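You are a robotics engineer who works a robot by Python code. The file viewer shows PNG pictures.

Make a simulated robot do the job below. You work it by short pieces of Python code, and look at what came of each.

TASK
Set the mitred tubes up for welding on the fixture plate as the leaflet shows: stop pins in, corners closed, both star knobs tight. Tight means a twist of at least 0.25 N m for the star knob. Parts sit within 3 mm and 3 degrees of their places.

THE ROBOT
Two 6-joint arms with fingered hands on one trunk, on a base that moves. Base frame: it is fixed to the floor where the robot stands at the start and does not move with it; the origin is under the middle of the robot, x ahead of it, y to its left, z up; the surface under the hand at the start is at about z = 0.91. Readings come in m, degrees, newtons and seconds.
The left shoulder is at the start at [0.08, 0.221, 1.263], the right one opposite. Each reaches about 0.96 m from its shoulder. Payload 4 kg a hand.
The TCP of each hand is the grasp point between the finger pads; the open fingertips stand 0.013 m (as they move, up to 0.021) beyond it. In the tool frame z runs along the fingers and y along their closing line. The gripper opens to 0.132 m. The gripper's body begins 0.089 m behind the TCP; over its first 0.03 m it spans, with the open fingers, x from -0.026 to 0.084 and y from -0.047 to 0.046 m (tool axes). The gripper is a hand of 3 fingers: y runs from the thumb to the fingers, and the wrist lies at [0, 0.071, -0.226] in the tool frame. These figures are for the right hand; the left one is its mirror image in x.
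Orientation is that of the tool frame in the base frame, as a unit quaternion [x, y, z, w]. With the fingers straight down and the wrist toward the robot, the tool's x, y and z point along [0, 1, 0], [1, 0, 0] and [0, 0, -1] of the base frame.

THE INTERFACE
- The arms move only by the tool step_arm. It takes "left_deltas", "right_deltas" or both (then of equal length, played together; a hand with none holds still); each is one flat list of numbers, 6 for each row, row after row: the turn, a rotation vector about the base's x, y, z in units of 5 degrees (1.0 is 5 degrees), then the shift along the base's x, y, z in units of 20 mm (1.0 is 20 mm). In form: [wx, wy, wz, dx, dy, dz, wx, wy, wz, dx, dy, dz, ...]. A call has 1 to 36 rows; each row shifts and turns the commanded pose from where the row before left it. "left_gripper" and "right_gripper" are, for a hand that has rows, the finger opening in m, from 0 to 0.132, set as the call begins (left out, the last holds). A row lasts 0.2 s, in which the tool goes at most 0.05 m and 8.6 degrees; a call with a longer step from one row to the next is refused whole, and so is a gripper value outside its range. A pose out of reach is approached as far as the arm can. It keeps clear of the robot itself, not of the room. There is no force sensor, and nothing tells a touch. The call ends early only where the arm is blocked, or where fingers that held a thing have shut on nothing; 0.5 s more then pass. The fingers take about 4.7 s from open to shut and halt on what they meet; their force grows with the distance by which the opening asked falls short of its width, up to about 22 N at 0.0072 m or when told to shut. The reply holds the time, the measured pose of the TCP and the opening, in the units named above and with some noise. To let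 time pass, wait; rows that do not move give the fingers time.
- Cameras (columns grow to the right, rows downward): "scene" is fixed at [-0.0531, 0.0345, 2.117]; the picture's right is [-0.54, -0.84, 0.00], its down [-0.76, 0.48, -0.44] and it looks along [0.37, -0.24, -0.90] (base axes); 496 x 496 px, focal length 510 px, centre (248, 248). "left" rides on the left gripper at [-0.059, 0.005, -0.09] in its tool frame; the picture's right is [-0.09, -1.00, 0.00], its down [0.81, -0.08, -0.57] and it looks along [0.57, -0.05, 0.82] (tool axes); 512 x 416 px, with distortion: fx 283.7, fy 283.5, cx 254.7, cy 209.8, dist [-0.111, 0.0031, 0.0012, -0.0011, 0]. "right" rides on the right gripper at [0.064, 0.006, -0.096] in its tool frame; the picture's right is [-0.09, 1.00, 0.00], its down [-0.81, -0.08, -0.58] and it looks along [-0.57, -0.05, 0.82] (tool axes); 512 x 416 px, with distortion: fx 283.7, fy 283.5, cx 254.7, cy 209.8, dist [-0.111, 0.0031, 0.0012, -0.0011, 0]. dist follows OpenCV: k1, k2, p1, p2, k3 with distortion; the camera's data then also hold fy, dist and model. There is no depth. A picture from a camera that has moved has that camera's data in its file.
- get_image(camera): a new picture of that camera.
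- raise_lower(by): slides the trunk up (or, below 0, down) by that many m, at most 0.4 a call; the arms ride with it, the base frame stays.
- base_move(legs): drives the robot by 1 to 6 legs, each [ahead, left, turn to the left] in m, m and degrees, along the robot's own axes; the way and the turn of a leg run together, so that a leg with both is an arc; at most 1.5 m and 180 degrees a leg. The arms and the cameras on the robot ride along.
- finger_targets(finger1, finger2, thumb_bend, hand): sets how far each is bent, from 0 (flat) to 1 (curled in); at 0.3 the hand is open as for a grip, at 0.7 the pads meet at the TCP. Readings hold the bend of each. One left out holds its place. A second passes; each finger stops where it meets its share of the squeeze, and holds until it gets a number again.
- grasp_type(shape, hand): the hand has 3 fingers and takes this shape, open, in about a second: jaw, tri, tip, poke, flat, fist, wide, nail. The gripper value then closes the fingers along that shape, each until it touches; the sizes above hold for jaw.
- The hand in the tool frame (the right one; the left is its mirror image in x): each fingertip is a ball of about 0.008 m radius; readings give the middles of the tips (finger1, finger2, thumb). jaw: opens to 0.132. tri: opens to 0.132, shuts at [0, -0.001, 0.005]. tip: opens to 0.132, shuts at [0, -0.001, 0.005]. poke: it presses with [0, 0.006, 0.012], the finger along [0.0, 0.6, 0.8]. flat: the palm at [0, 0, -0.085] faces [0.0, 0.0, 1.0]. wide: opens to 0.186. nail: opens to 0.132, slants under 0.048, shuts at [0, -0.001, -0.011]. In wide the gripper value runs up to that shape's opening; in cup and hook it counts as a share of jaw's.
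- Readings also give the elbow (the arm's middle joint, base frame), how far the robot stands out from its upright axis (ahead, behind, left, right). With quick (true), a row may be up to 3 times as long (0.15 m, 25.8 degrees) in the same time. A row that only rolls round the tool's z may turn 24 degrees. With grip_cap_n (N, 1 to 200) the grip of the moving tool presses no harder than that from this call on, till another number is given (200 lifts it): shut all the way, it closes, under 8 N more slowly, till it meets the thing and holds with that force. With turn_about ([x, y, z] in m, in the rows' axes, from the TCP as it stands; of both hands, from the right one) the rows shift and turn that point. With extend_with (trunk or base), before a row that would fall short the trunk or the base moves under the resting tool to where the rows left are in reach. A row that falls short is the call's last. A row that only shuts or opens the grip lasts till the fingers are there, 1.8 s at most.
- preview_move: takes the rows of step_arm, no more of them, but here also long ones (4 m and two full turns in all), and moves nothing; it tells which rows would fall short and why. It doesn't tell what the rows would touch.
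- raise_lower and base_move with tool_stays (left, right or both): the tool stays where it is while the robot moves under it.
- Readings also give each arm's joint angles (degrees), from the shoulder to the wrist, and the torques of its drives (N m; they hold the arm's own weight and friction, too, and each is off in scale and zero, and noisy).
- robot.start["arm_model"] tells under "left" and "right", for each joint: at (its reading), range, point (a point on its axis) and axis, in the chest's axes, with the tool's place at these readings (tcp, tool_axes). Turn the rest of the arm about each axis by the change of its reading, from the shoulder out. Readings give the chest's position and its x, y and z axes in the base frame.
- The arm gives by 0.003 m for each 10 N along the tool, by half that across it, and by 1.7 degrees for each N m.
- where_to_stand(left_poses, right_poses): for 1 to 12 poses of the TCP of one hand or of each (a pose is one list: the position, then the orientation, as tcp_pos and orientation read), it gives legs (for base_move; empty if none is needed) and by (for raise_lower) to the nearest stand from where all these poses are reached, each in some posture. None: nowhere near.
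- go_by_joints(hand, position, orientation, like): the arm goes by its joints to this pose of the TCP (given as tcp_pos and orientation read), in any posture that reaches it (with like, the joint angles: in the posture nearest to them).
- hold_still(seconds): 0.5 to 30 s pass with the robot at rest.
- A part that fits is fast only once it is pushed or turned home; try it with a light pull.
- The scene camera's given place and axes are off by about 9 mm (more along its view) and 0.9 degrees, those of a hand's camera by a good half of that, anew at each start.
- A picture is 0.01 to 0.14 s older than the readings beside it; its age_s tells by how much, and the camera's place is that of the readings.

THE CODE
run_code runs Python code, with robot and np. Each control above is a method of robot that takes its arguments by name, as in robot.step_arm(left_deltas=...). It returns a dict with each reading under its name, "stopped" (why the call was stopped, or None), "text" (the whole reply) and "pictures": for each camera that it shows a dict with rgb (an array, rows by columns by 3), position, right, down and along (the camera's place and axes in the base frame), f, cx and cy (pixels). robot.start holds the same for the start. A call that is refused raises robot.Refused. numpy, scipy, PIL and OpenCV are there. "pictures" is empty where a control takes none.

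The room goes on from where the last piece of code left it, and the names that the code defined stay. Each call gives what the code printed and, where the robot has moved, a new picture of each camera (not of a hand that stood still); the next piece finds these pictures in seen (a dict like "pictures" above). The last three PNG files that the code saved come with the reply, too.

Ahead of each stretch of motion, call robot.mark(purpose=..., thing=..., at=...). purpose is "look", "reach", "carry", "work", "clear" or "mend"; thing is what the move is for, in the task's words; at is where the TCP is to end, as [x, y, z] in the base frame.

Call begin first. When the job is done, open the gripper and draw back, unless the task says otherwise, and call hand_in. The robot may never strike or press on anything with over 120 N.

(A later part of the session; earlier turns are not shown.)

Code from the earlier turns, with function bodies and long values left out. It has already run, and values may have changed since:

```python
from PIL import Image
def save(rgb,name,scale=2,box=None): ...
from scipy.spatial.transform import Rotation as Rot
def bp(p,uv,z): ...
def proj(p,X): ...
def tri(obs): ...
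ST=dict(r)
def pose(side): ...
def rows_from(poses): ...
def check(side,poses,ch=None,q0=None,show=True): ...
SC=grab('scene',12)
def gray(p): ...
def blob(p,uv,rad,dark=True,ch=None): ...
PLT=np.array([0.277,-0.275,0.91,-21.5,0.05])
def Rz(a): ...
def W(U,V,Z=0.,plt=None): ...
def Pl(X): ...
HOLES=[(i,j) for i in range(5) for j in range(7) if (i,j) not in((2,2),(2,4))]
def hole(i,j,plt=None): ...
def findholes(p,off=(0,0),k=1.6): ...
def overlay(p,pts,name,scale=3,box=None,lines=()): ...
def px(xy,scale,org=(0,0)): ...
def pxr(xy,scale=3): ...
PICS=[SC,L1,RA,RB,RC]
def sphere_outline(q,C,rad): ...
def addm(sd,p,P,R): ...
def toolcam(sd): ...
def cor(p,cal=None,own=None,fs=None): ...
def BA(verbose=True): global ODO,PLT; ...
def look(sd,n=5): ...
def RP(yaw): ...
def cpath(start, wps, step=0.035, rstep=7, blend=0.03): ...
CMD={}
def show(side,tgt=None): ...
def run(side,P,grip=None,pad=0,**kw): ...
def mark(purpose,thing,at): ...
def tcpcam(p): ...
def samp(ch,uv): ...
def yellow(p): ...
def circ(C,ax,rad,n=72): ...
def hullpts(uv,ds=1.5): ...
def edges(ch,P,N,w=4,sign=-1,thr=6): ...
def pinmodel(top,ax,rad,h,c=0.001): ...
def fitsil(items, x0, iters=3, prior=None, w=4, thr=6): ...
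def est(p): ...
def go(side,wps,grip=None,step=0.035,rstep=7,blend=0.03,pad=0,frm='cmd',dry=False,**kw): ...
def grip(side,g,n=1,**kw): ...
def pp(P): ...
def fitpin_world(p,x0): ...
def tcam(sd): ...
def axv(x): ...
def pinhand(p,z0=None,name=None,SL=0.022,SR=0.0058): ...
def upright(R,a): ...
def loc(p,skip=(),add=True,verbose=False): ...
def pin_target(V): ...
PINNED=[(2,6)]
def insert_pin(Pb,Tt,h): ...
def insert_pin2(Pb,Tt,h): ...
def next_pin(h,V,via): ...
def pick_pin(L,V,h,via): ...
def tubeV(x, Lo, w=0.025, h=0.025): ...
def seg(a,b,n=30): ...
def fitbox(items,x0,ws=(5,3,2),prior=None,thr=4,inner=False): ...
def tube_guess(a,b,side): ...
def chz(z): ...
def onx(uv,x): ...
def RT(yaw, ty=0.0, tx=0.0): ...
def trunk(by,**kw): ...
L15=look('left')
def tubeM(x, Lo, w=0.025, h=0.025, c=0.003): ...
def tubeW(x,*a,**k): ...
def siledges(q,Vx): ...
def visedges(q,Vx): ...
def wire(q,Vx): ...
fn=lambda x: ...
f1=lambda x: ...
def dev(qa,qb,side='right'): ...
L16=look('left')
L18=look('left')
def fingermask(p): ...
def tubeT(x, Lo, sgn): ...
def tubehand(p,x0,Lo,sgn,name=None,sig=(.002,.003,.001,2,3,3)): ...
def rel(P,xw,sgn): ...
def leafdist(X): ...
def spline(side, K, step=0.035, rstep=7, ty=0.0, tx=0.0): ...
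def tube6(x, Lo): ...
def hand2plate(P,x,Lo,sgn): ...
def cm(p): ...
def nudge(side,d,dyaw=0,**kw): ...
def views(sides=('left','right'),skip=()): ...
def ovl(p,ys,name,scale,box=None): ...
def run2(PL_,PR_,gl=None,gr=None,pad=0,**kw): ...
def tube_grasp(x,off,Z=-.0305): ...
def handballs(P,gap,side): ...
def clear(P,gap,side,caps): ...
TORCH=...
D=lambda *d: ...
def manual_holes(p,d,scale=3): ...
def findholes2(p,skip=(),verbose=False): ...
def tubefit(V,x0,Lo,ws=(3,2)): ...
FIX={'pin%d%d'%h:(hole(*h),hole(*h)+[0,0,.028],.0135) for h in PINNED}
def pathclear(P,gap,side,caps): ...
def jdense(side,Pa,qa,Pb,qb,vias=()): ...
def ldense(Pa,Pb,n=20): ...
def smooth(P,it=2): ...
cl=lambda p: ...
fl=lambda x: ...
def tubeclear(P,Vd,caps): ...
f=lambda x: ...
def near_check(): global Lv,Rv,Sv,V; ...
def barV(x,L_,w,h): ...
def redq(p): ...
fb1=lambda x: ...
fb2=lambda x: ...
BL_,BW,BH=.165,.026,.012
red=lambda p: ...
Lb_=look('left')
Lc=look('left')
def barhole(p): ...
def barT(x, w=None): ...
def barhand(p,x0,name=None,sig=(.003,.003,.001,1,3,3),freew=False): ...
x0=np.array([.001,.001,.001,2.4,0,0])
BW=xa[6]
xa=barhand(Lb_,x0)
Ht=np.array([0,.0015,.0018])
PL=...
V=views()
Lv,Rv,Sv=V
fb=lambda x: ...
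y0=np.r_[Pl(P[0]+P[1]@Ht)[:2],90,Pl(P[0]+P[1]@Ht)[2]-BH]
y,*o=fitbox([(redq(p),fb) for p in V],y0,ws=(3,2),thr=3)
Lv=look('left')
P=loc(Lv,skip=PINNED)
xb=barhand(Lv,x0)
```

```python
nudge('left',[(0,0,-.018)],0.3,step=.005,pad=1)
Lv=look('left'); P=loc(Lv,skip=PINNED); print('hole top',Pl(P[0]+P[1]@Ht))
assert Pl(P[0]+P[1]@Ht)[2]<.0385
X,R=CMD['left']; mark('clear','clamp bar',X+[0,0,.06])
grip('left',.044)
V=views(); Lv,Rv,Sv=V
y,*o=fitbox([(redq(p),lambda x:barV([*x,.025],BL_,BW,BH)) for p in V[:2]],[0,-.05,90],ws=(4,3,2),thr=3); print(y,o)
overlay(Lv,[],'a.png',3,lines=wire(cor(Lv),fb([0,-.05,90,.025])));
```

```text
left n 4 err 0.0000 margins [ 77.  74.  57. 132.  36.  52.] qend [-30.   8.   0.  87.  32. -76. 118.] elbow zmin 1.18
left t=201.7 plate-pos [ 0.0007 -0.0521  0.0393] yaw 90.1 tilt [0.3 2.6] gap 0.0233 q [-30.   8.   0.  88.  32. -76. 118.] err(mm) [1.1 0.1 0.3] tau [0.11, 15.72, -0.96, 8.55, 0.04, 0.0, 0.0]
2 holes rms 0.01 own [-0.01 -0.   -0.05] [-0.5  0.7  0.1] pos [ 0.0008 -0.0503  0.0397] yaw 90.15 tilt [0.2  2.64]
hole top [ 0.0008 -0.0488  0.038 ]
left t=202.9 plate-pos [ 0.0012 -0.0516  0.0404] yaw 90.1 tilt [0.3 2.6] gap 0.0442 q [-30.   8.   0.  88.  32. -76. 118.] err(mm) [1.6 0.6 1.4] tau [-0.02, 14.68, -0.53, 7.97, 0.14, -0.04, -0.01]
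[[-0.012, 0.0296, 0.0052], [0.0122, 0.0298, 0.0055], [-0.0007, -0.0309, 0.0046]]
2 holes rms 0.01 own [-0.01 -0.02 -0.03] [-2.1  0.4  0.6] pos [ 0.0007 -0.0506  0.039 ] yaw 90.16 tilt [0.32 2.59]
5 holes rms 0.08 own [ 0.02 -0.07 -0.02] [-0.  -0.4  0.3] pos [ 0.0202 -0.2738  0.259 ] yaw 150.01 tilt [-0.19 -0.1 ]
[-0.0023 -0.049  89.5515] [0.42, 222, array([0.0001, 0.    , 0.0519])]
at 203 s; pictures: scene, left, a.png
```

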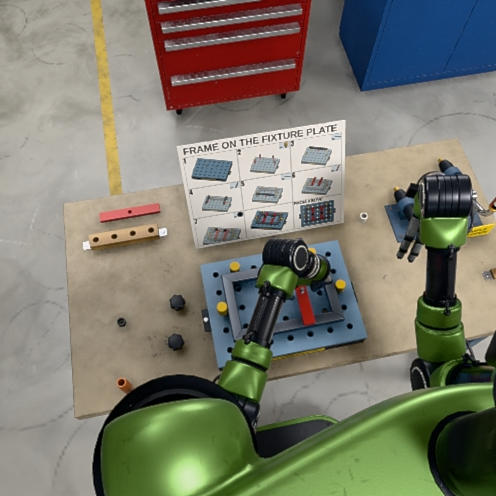

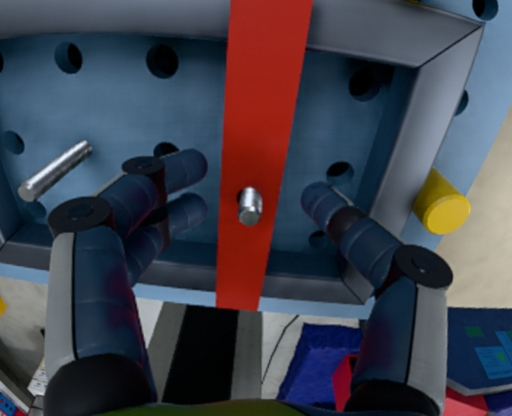

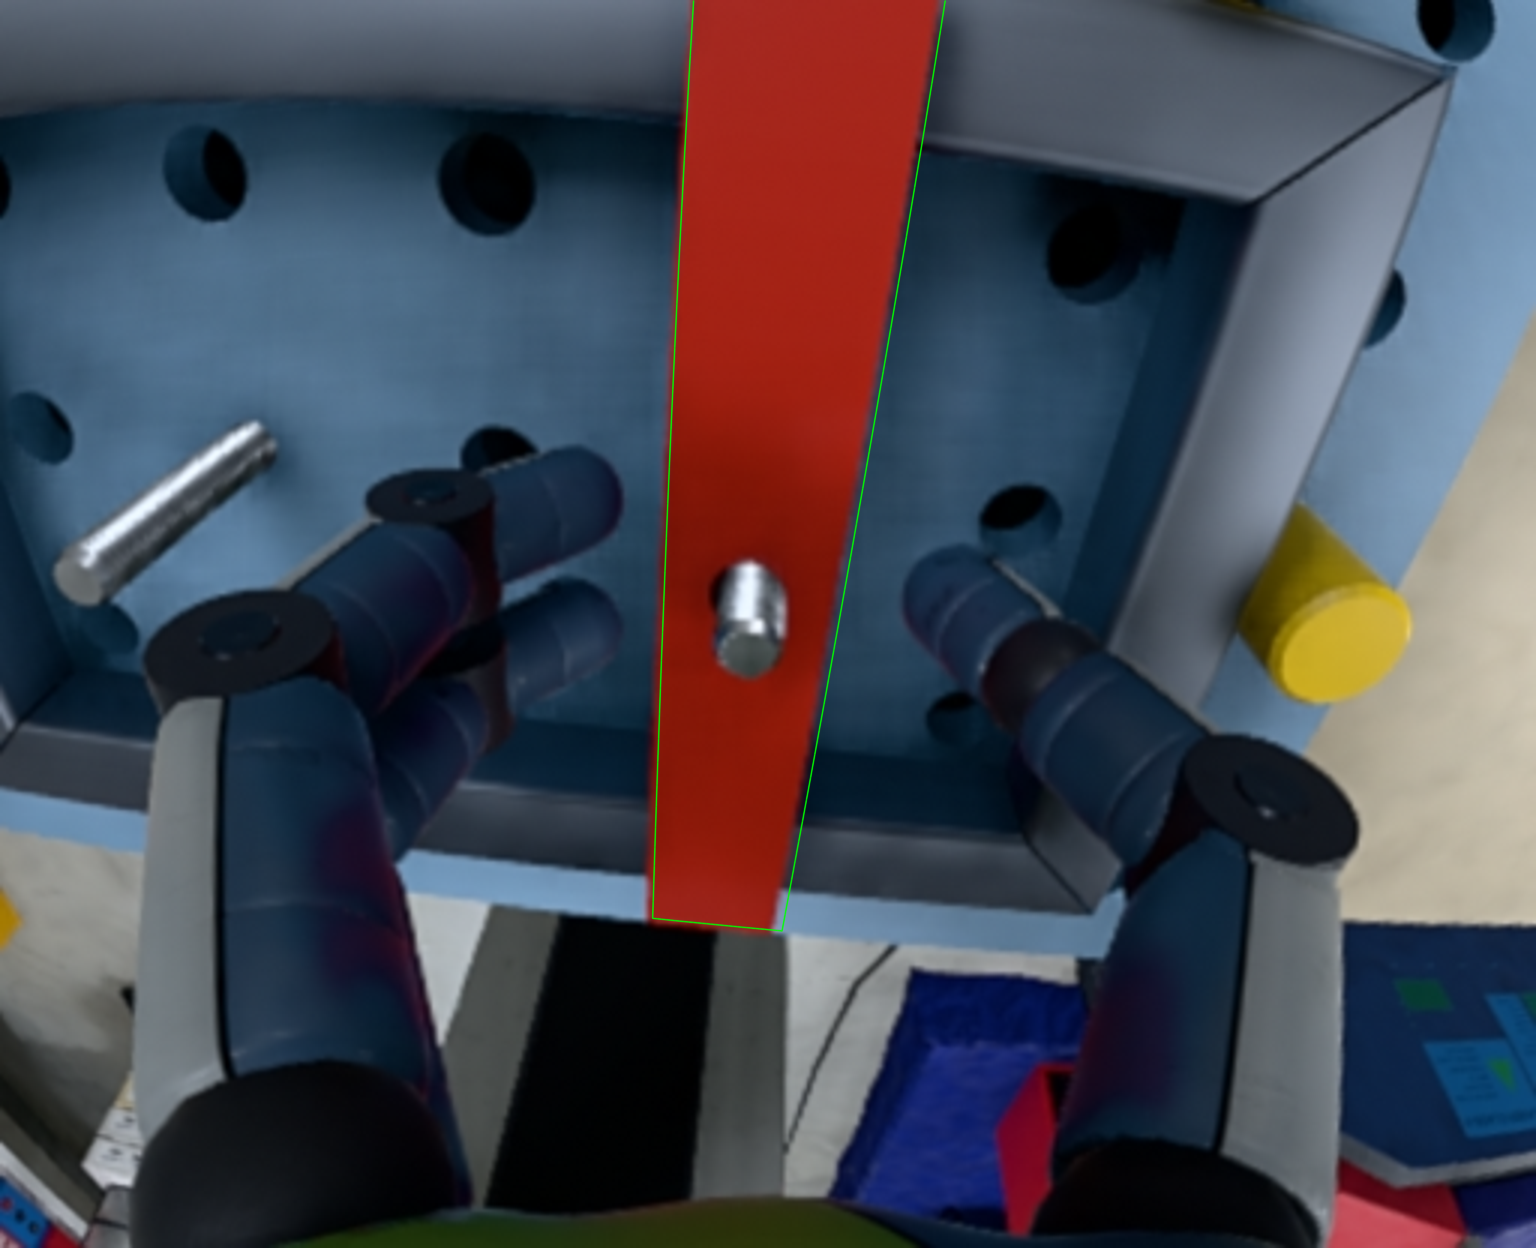

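```python
CMD['left']=(W(.0006,-.0512,.0392),CMD['left'][1])
Xb1=W(.351,.3533,-.036)
PL=spline('left',[(0.0006,-.0512,.0392,90.2,2.7,-.3),(0.002,-.048,.085,91,2.5,0),(.09,.22,.145,133,2,0),(.25,.345,.168,168,1.5,0),(.351,.3533,.168,179.9,1.5,0)],step=.035)
assert check('left',PL); pathclear(PL,.044,'left',FIX)
pathclear([(CMD['right'][0]-[0,0,z],CMD['right'][1]) for z in np.linspace(0,.21,10)],.132,'right',{**FIX,**TORCH})
t=robot.preview_move(left_deltas=rows_from(PL)[:216])['text']; print(t); assert t.startswith('every')
mark('reach','clamp bar',Xb1)
r=run('left',PL,grip=.040); assert not r['stopped']
Sv=look('scene',6); Sv['own']=SC['own']; LB0=look('left')
r=trunk(-0.17); assert not r['stopped']
LB1=look('left'); print(pp(est(LB1)))
uv=blob(LB1,proj(cor(LB1),W(.351,.3533,-.037)),15,ch=red(LB1))[0]; Hb=Pl(bp(cor(LB1),uv,PLT[2]-.0368)); print(Hb)
xs,*o=fitbox([(redq(LB1),lambda x:fb([*x,-.0488]))],[*Hb[:2],0],ws=(4,3,2),thr=3); print(xs,o)
overlay(LB1,[uv],'a.png',2,lines=wire(cor(LB1),fb([*xs,-.0488]))+[proj(cor(LB1),seg(W(.293,.28,-.025),W(.293,.45,-.025)))]);
```

```text
left n 21 err 0.0000 margins [ 77.  66.  24. 132.  26.   7.] qend [ 11.  58.   0.  26.   9. -46. 165.] elbow zmin 1.18
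{'studR': 0.0186} leaf 0.148
{} leaf 0.168
every row is in reach
left fingertips at the last pose, as now bent (base frame): [[0.697, -0.047, 1.074], [0.688, -0.07, 1.074], [0.749, -0.081, 1.073]]
left t=207.9 plate-pos [0.3536 0.3551 0.1661] yaw 180.1 tilt [-1.5  0.2] gap 0.0386 q [ 11.  56.   0.  30.   9. -48. 166.] err(mm) [ 2.6  1.8 -1.9] tau [-0.33, 31.94, -0.86, 7.36, -0.04, 0.28, -0.1]
left t=210.6 plate-pos [ 0.3509  0.355  -0.0029] yaw 180.1 tilt [-1.5  0.2] gap 0.0386 q [ 11.  56.   0.  29.   9. -48. 166.] err(mm) [-0.1  1.7 -0.9] tau [-0.58, 32.47, -1.0, 7.77, -0.11, 0.26, -0.08]
right t=210.6 plate-pos [ 0.0197 -0.2738  0.0887] yaw 150.1 tilt [-0.2 -0.1] gap 0.1315 q [   4.    5.    0.  131.  -16.  -98. -162.] err(mm) [-0.3  1.2 -1.3] tau [1.02, 8.12, 0.26, 5.25, -0.15, 0.39, 0.0]
chest 1.5496 [-0.153, -0.0949, 1.381] [-0.632, 0.208]
pos [ 0.3511  0.3546 -0.003 ] yaw 180.02 tilt [-1.53  0.21]
[ 0.3526  0.3539 -0.0368]
[0.3525 0.3528 0.0461] [0.17, 121, array([0.    , 0.0001, 0.0395])]
at 211 s; pictures: scene, right, left, a.png
```

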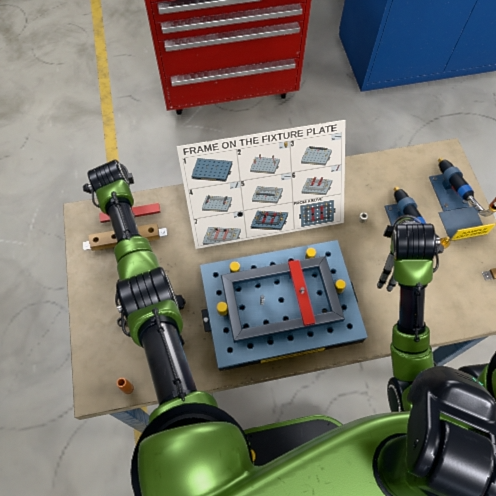

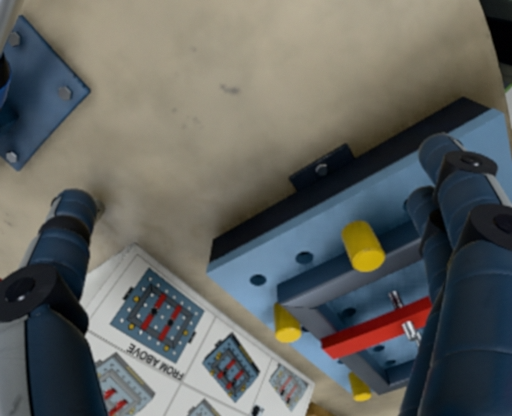

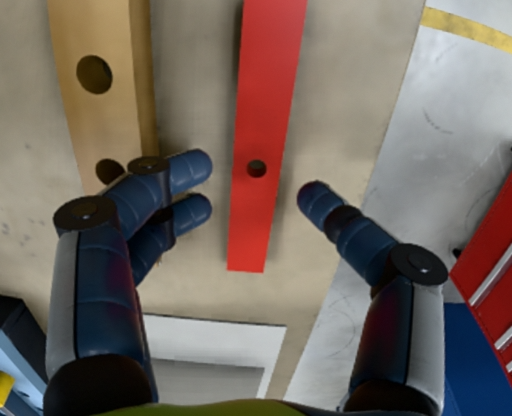

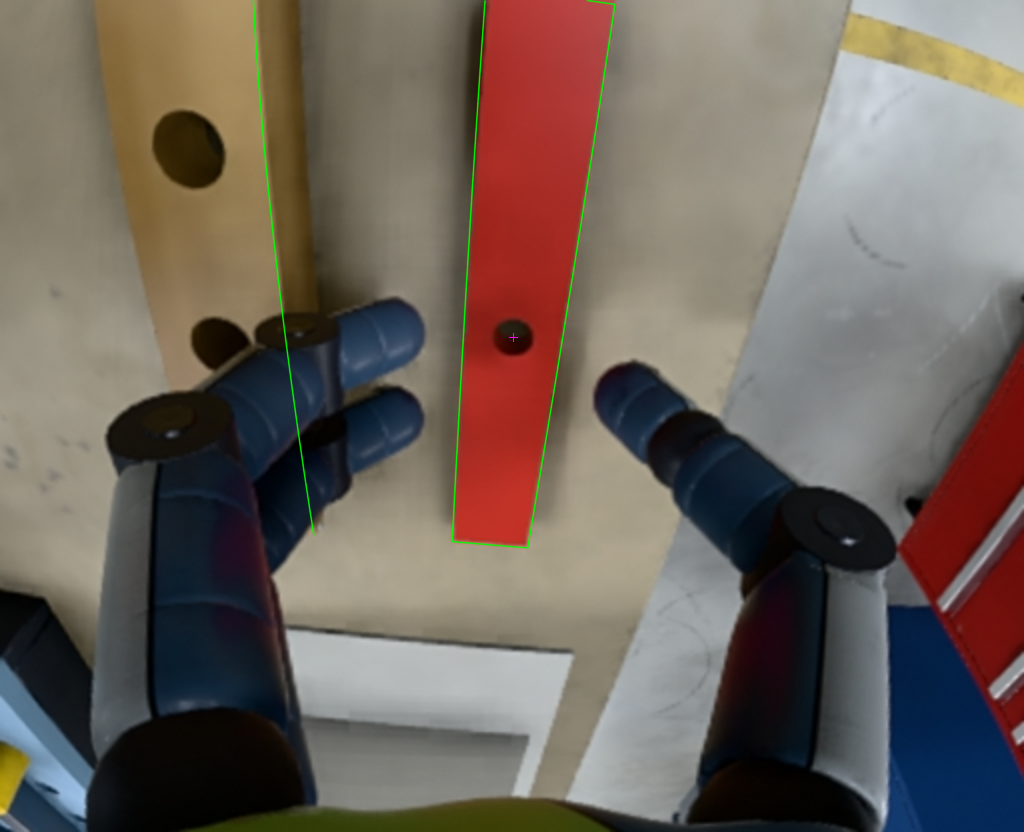

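```python
r=trunk(-0.029); assert not r['stopped']
La=look('left'); uv2=blob(La,proj(cor(La),W(*Hb)),18,ch=red(La))[0]; print(pp(est(La)),uv2,Pl(tri([(cor(LB1),uv),(cor(La),uv2)])))
Z=(Pl(est(La)[0])[2]+Pl(pose('left')[0])[2])/2; dz=float(np.clip(-.0368-Z,-.006,-.002)); print(Z,dz)
nudge('left',[(.001,-.0007,dz)],step=.003,pad=1)
La=look('left'); print(pp(est(La)),barhole(La))
grip('left',0.0); assert .021<ST['left_finger_gap']<.028
Lb_=look('left'); print(pp(est(Lb_)))
mark('carry','clamp bar',W(0,.05,.039))
nudge('left',[(0,0,.022)],step=.007)
Lc=look('left'); x0=np.array([.0,.001,.001,1.5,0,0]); xa=barhand(Lb_,x0); xb=barhand(Lc,x0,'a.png')
```

```text
left t=211.7 plate-pos [ 0.3519  0.3537 -0.0315] yaw 180.1 tilt [-1.5  0.2] gap 0.0386 q [ 11.  56.   0.  30.   9. -48. 166.] err(mm) [ 0.9  0.4 -0.5] tau [-0.49, 32.66, -0.51, 7.71, -0.08, 0.23, -0.06]
right t=211.7 plate-pos [ 0.0185 -0.274   0.0618] yaw 150.1 tilt [-0.2 -0.1] gap 0.1315 q [   4.    5.    0.  131.  -16.  -98. -163.] err(mm) [-1.5  1.   0.8] tau [1.19, 8.02, 0.26, 5.21, -0.12, 0.4, 0.02]
chest 1.381 [-0.1533, -0.0946, 1.351] [-0.603, 0.237]
pos [ 0.3512  0.3522 -0.0316] yaw 179.99 tilt [-1.57  0.22] [255.3173 194.7641] [ 0.352   0.3631 -0.018 ]
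-0.03155942341966167 -0.00524057658033833
left n 2 err 0.0000 margins [ 96.  65.  19. 154.  69.   7.] qend [ 11.  59.   0.  21.  10. -43. 165.] elbow zmin 1.18
left t=212.8 plate-pos [ 0.3534  0.3548 -0.0349] yaw 180.0 tilt [-1.3  0.2] gap 0.0385 q [ 11.  57.   0.  28.   9. -46. 166.] err(mm) [1.4 2.2 1.3] tau [-0.22, 28.7, -1.21, 5.93, -0.2, -0.15, -0.12]
pos [ 0.3521  0.3529 -0.0342] yaw 179.97 tilt [-1.23  0.17] (array([252.4952, 197.5554]), np.float64(11.037927995950556))
left t=214.3 plate-pos [ 0.3535  0.3546 -0.0355] yaw 180.0 tilt [-1.4  0.1] gap 0.0246 q [ 11.  57.   0.  27.   9. -46. 166.] err(mm) [1.5 2.  0.7] tau [-0.22, 29.3, -1.03, 6.09, -0.17, -0.17, 0.05]
[[-0.0119, 0.0181, 0.0052], [0.0125, 0.0181, 0.005], [-0.0002, -0.02, 0.0033]]
pos [ 0.3529  0.3531 -0.0356] yaw 179.97 tilt [-1.36  0.28]
left n 4 err 0.0000 margins [ 96.  65.  19. 154.  65.   6.] qend [ 11.  57.   0.  31.   9. -50. 166.] elbow zmin 1.18
left t=216.3 plate-pos [ 0.3526  0.3529 -0.0158] yaw 180.0 tilt [-1.6  0.3] gap 0.0246 q [ 11.  55.   0.  35.   8. -52. 167.] err(mm) [ 0.6  0.3 -1.6] tau [-0.63, 35.09, -0.64, 9.41, -0.15, 0.36, 0.07]
bar in hand [-0.0002 -0.0012 -0.0001  1.0328  0.447  -0.0453] [0.11, 186] [254.7496 199.2539] 11.085030966082563
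bar in hand [ 0.0003 -0.0012  0.0009  1.9726  0.4535 -0.0176] [0.13, 186] [254.5702 199.1544] 10.998451736953527
at 216 s; pictures: scene, right, left, a.png
```

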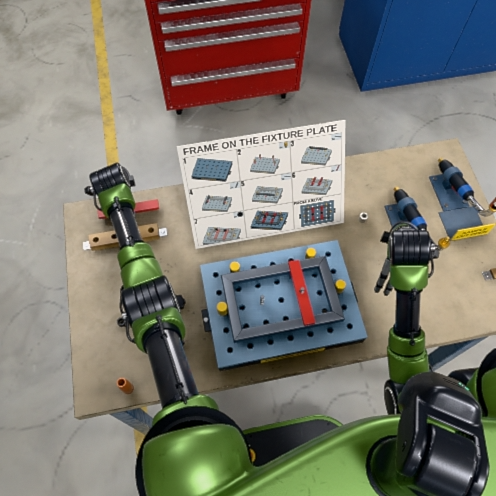

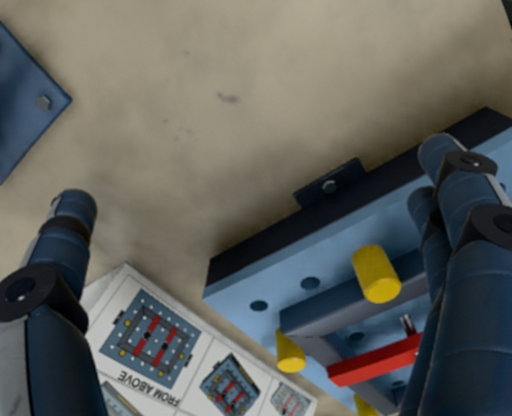

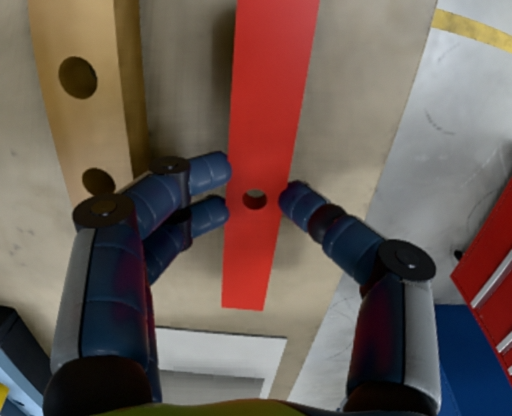

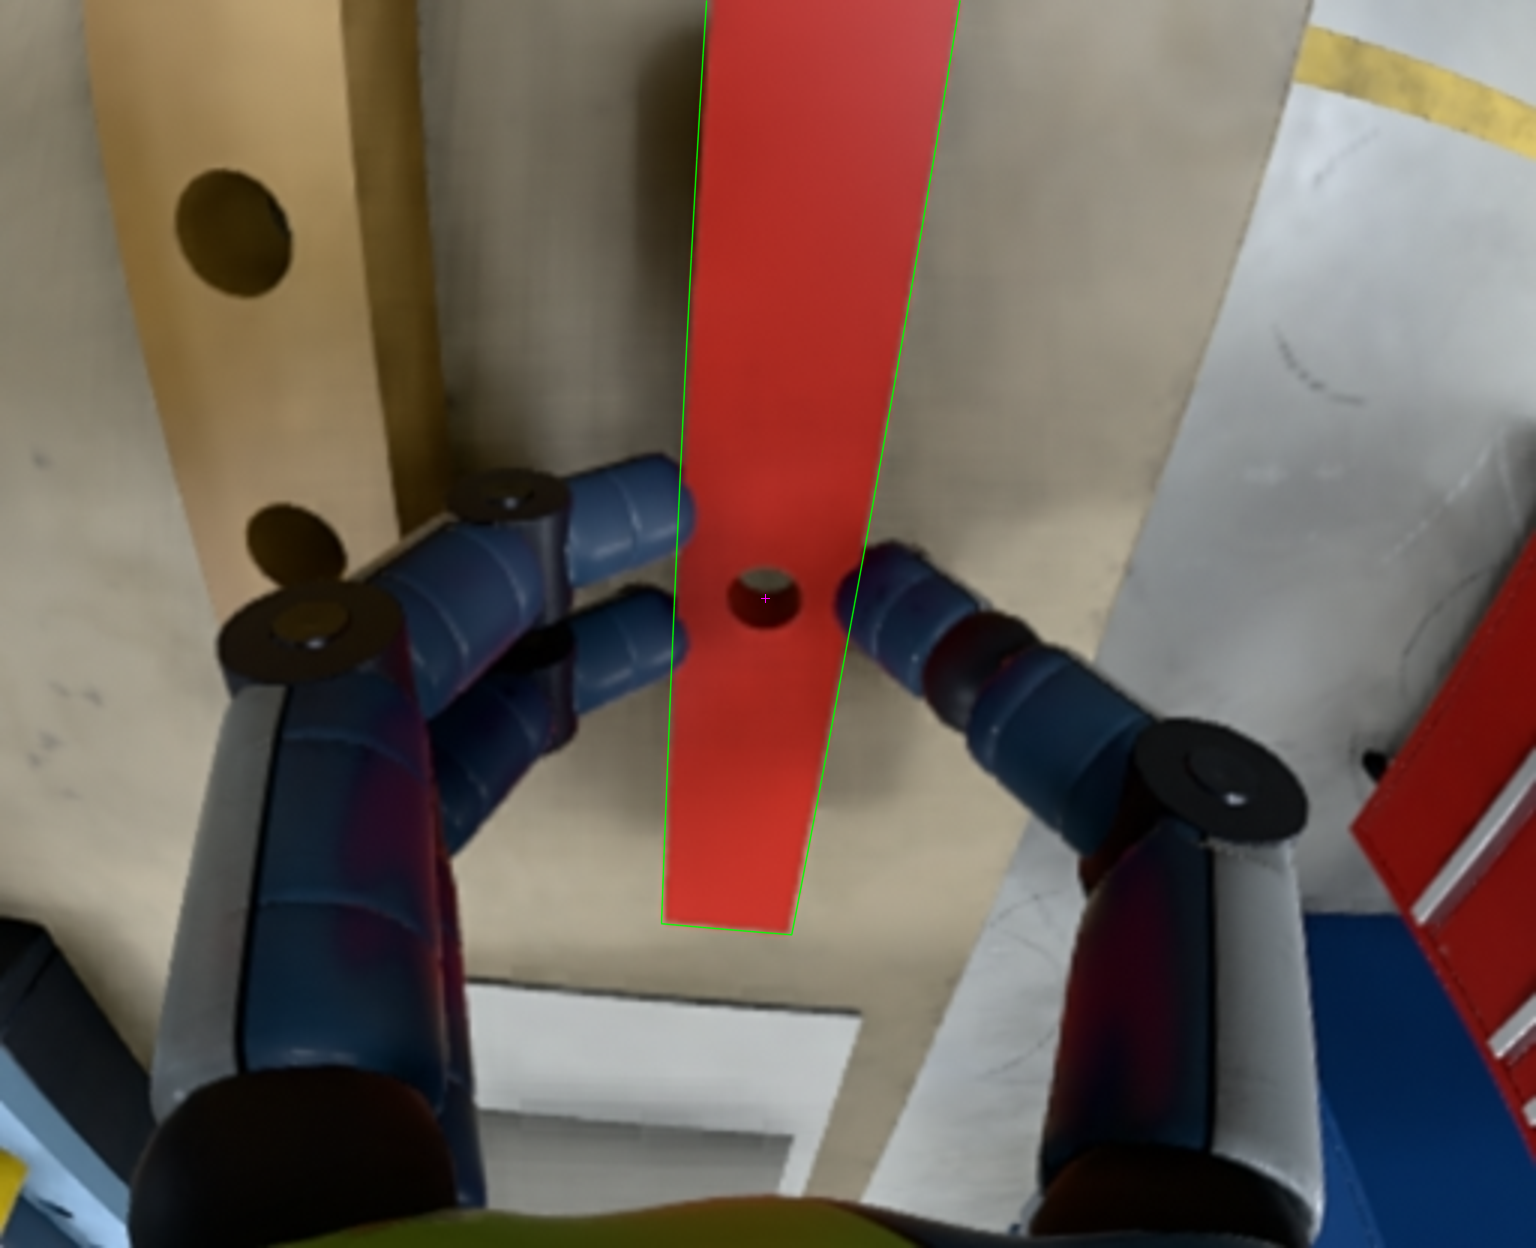

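```python
r=trunk(0.232); assert not r['stopped']
CMD['left']=(W(.3522,.353,.2165),CMD['left'][1]); Ht=np.array([0.0002,-.0012,.0008])
PL=spline('left',[(.3522,.353,.2165,180,1.5,0),(.24,.34,.2,162,1.5,0),(.08,.19,.14,115,1.6,0),(0.003,.056,.092,91,1.7,0),(0,.0512,.069,90,1.7,0)],step=.028)
assert check('left',PL)
r=run('left',PL,pad=2)
V=views(); Lv,Rv,Sv=V; PICS.append(Lv)
xb=barhand(Lv,x0); P=est(Lv); print('hole top',Pl(P[0]+P[1]@Ht),Pl(P[0]+P[1]@xb[:3]))
overlay(Lv,[proj(cor(Lv),hole(*h)) for h in HOLES]+[proj(cor(Lv),W(0,-.05,.051))],'a.png',3);
```

```text
left t=219.6 plate-pos [0.3528 0.3535 0.2158] yaw 180.0 tilt [-1.6  0.3] gap 0.0245 q [ 11.  54.   0.  35.   8. -52. 167.] err(mm) [ 0.8  0.9 -2. ] tau [-0.13, 36.08, -1.14, 9.49, -0.11, 0.38, -0.04]
right t=219.6 plate-pos [ 0.0203 -0.2733  0.2913] yaw 150.1 tilt [-0.4 -0.1] gap 0.1315 q [   4.    5.    0.  131.  -16.  -98. -163.] err(mm) [ 0.3  1.7 -1.7] tau [1.5, 8.95, 0.37, 5.4, -0.12, 0.2, -0.03]
chest 1.3492 [-0.1507, -0.0942, 1.5818] [-0.835, 0.005]
left n 22 err 0.0000 margins [ 90.  67.  31. 128.  24.   6.] qend [-17.   1.   0.  95.  36. -84. 107.] elbow zmin 1.21
left t=225.1 plate-pos [-0.0005  0.051   0.0709] yaw 90.3 tilt [0.1 1.8] gap 0.0239 q [-17.   1.   0.  96.  36. -84. 108.] err(mm) [-0.5 -0.2  1.9] tau [0.07, 14.25, -0.78, 9.52, 0.39, 0.15, 0.01]
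1 holes rms 0.01 own [-0.02 -0.03  0.  ] [-1.2  0.8  0.4] pos [-0.0004  0.0523  0.0705] yaw 90.21 tilt [0.14 1.86]
6 holes rms 0.09 own [ 0.07  0.02 -0.07] [-0.1 -0.9 -0.8] pos [ 0.0211 -0.2736  0.2917] yaw 150.06 tilt [-0.27 -0.11]
bar in hand [ 0.0005 -0.0021  0.0015  1.6946  1.4871  0.192 ] [0.29, 188] [256.0312 198.7764] 10.558867504346773
hole top [-0.0006  0.0511  0.0696] [-0.0008  0.0502  0.0689]
at 225 s; pictures: scene, right, left, a.png
```

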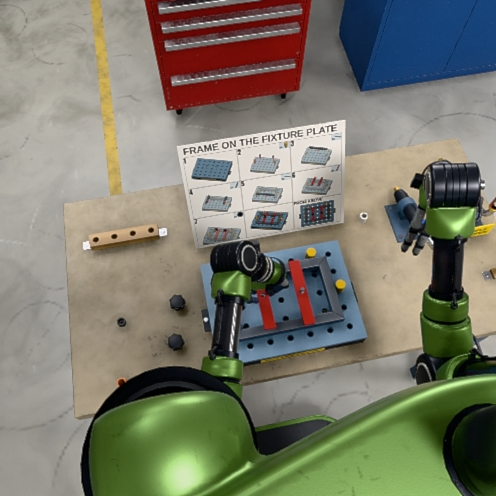

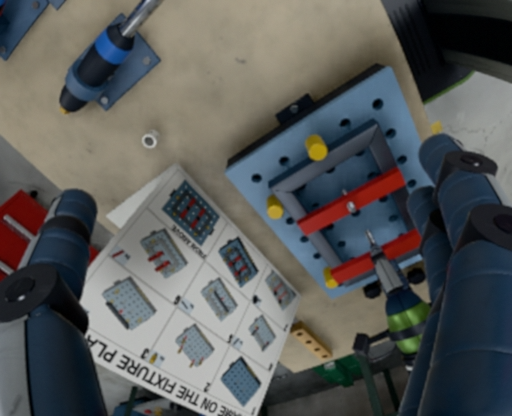

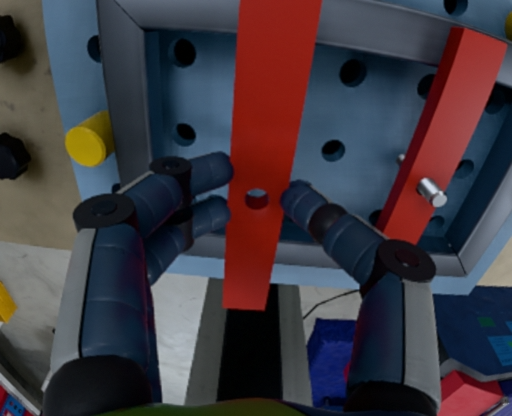

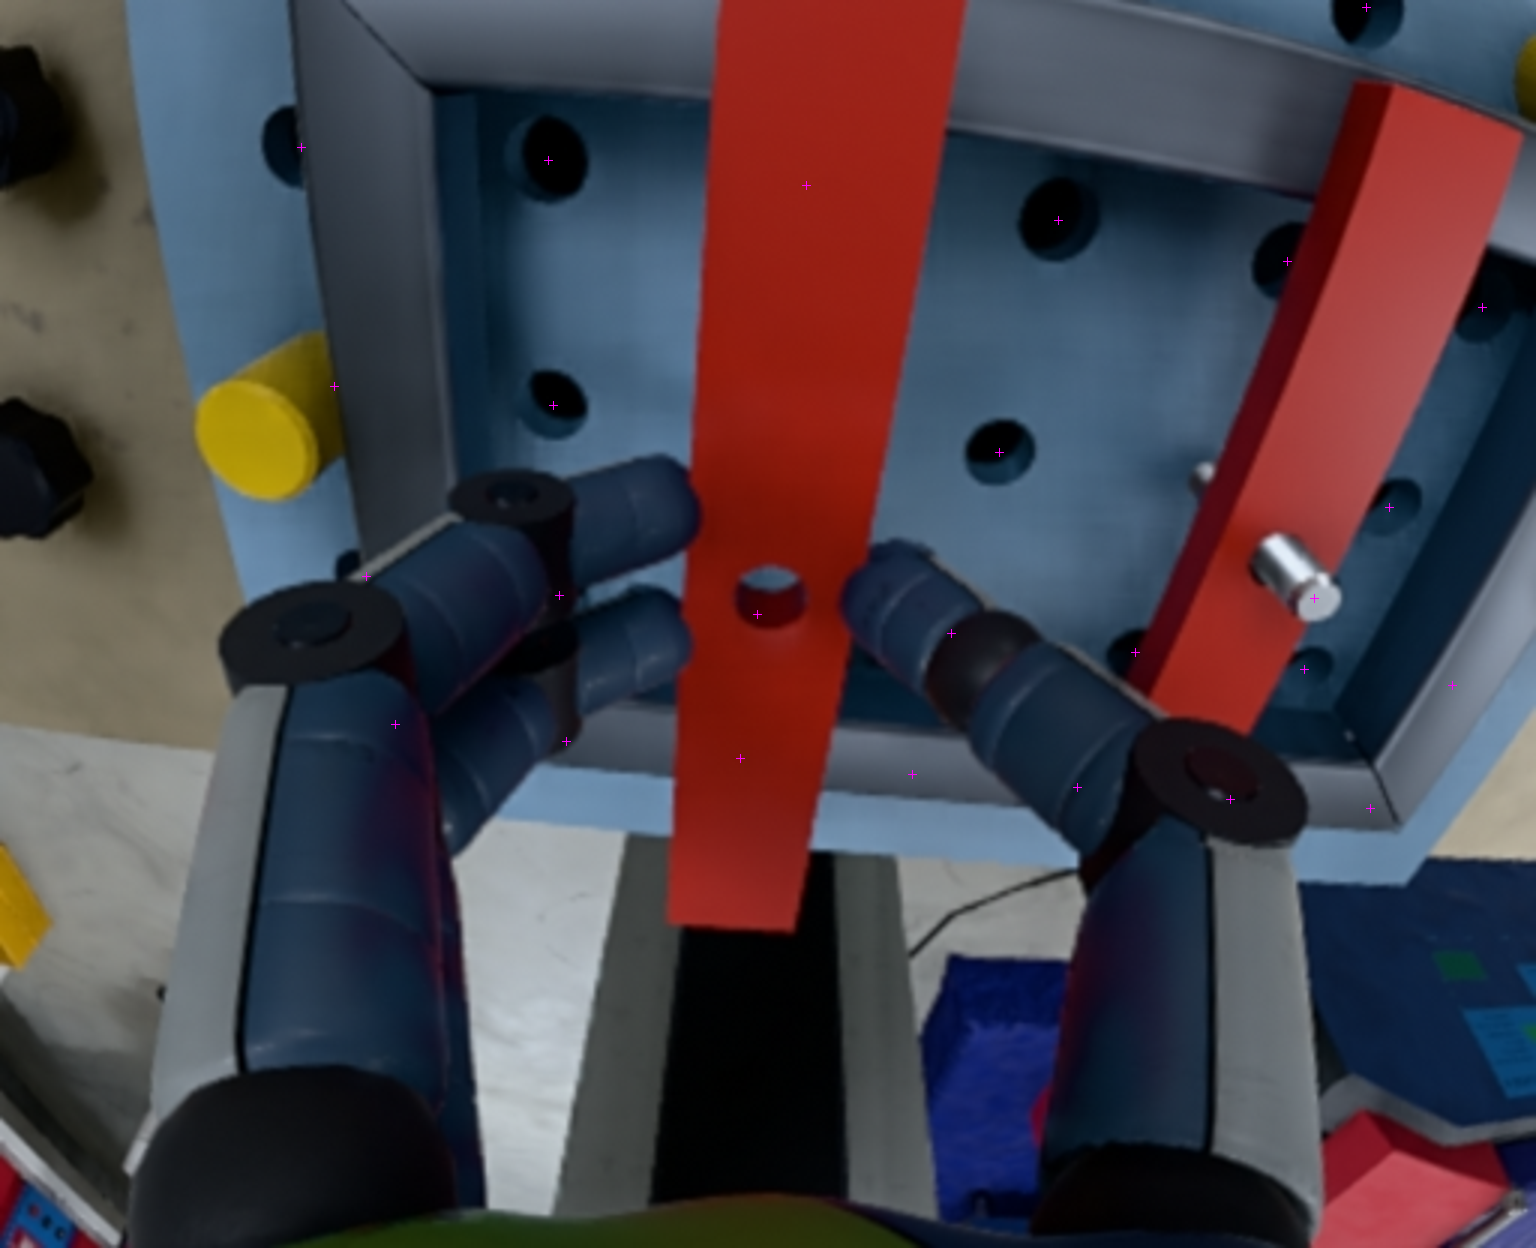

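```python
Ht=np.array([.0003,-.0021,.001])
nudge('left',[(.0006,-.0002,-.003),(.0006,-.0002,-.013)],step=.004,blend=.002,pad=1)
Lv=look('left'); P=loc(Lv,skip=PINNED,add=False); h=Pl(P[0]+P[1]@Ht); print('hole top',h); xc=barhand(Lv,x0); save(Lv['rgb'],'a.png',6,(195,140,315,250))
assert h[2]<.0585 and abs(xc[2]-xb[2])<.002
nudge('left',[(0,0,.0368-h[2])],step=.005,pad=1)
Lv=look('left'); P=loc(Lv,skip=PINNED,add=False); print('hole top',Pl(P[0]+P[1]@Ht))
y,*o=fitbox([(redq(Lv),lambda x:barV([*x,.025],BL_,BW,BH))],[0,.05,90],ws=(4,3,2),thr=3); print(y,o)
```

```text
left n 4 err 0.0000 margins [ 90.  67.  52. 127.  31.  65.] qend [-17.   1.   0.  92.  37. -83. 106.] elbow zmin 1.21
left t=226.3 plate-pos [0.0022 0.0516 0.0562] yaw 90.3 tilt [0.1 1.8] gap 0.0239 q [-17.   1.   0.  93.  36. -82. 106.] err(mm) [1.6 0.6 0.2] tau [-0.02, 13.91, -0.78, 8.95, 0.41, 0.0, -0.15]
1 holes rms 0.01 own [-0.01 -0.02 -0.  ] [-0.5  0.3  0.2] pos [0.0013 0.0518 0.0576] yaw 90.26 tilt [0.18 1.89]
hole top [0.001  0.0498 0.0565]
bar in hand [-0.0001 -0.0022  0.0012  1.2244  1.4991  0.178 ] [0.17, 188] [256.3928 198.2605] 10.638441783408268
left n 5 err 0.0000 margins [ 90.  67.  55. 127.  32.  66.] qend [-17.   2.   0.  89.  37. -80. 104.] elbow zmin 1.21
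left t=227.5 plate-pos [0.0009 0.0513 0.0394] yaw 90.3 tilt [0.1 1.8] gap 0.0239 q [-17.   1.   0.  90.  37. -80. 104.] err(mm) [0.3 0.3 3.1] tau [-0.39, 13.7, -1.08, 7.77, 0.35, 0.1, -0.08]
1 holes rms 0.01 own [ 0.01 -0.03 -0.01] [-1.6 -0.4  0.2] pos [0.0004 0.0522 0.039 ] yaw 90.19 tilt [0.08 1.94]
hole top [0.0002 0.0501 0.0379]
[-0.0044  0.0502 89.9977] [0.28, 111, array([0.0001, 0.    , 0.0409])]
at 228 s; pictures: scene, left, a.png
```

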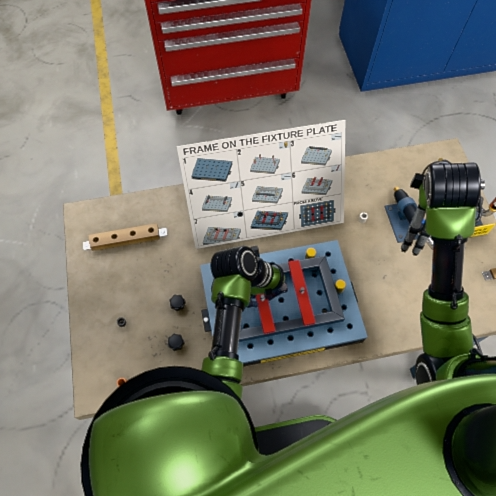

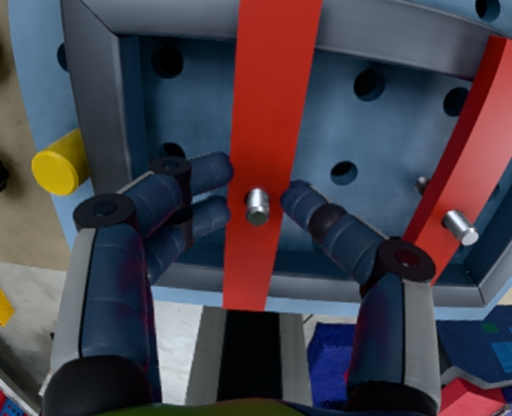

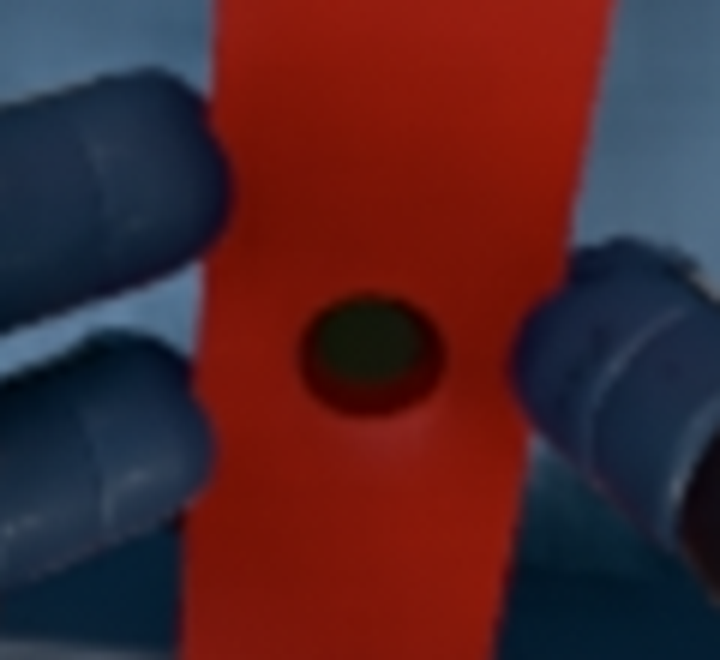

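```python
X,R=CMD['left']; mark('clear','clamp bar',X+[0,0,.06])
grip('left',.046)
V=views(); Lv,Rv,Sv=V; LREL=Lv
y,*o=fitbox([(redq(Lv),lambda x:barV([*x,.025],BL_,BW,BH))],[0,.05,90],ws=(4,3,2),thr=3); print(y,o)
K1=np.array([.0566,.2597,-.025]); K2=np.array([-.0447,.277,-.025])
cands=[p for p in PICS if p['cam']!='scene']+[L15,L16,L18,Lv]
def kviews(K):
    o=[]
    for p in cands:
        q=cor(p); uv=proj(q,W(*K)-[0,0,.01]); d=np.linalg.norm(W(*K)-q['position'])
        if 15<uv[0]<497 and 15<uv[1]<400 and d<.42 and ('tips' not in p or not fingermask(p)[int(uv[1]),int(uv[0])]): o.append((d,p,uv))
    return sorted(o,key=lambda t:t[0])
ims=[]
for K in(K1,K2):
    kv=kviews(K); print([(round(d,2),p['cam'],Pl(cor(p)['position']).round(2)) for d,p,_ in kv])
    for d,p,uv in kv[:6]:
        s_=int(284*.04/d*1.15); im=Image.fromarray(np.uint8(255*(p['rgb']/255)**.42)).crop((int(uv[0])-s_,int(uv[1])-s_,int(uv[0])+s_,int(uv[1])+s_)).resize((380,380),Image.BICUBIC); ims.append(np.array(im))
ims+=[ims[0]*0]*(12-len(ims))
save(np.concatenate([np.concatenate(ims[i:i+4],1) for i in(0,4,8)],0),'a.png',1)
```

```text
left t=228.7 plate-pos [0.0013 0.0514 0.0381] yaw 90.3 tilt [0.1 1.8] gap 0.0461 q [-17.   1.   0.  90.  37. -80. 104.] err(mm) [0.7 0.4 1.8] tau [-0.27, 11.8, -1.21, 7.36, 0.16, -0.08, -0.05]
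[[-0.0117, 0.0304, 0.0058], [0.0117, 0.0307, 0.0047], [-0.0004, -0.0318, 0.0036]]
1 holes rms 0.01 own [-0.   -0.03 -0.  ] [-1.9 -0.   0.3] pos [0.0002 0.0521 0.0372] yaw 90.25 tilt [0.13 1.84]
4 holes rms 0.06 own [ 0.04  0.04 -0.11] [-0.2 -1.1 -0.8] pos [ 0.0209 -0.2737  0.2919] yaw 150.11 tilt [-0.23 -0.09]
[-0.004   0.0505 90.0587] [0.26, 125, array([0.0001, 0.    , 0.0413])]
[(np.float64(0.18), 'left', array([-0.03,  0.21,  0.13])), (np.float64(0.21), 'left', array([-0.04,  0.21,  0.16])), (np.float64(0.22), 'left', array([0.17, 0.31, 0.16])), (np.float64(0.23), 'left', array([0.17, 0.31, 0.17])), (np.float64(0.27), 'left', array([0.08, 0.38, 0.21])), (np.float64(0.28), 'left', array([-0.03,  0.21,  0.23])), (np.float64(0.37), 'left', array([0.09, 0.39, 0.32])), (np.float64(0.38), 'right', array([-0.1 , -0.06,  0.12]))]
[(np.float64(0.29), 'left', array([0.08, 0.38, 0.21])), (np.float64(0.34), 'left', array([-0.03,  0.44,  0.27])), (np.float64(0.37), 'right', array([-0.1 , -0.06,  0.12]))]
at 229 s; pictures: scene, left, a.png
```

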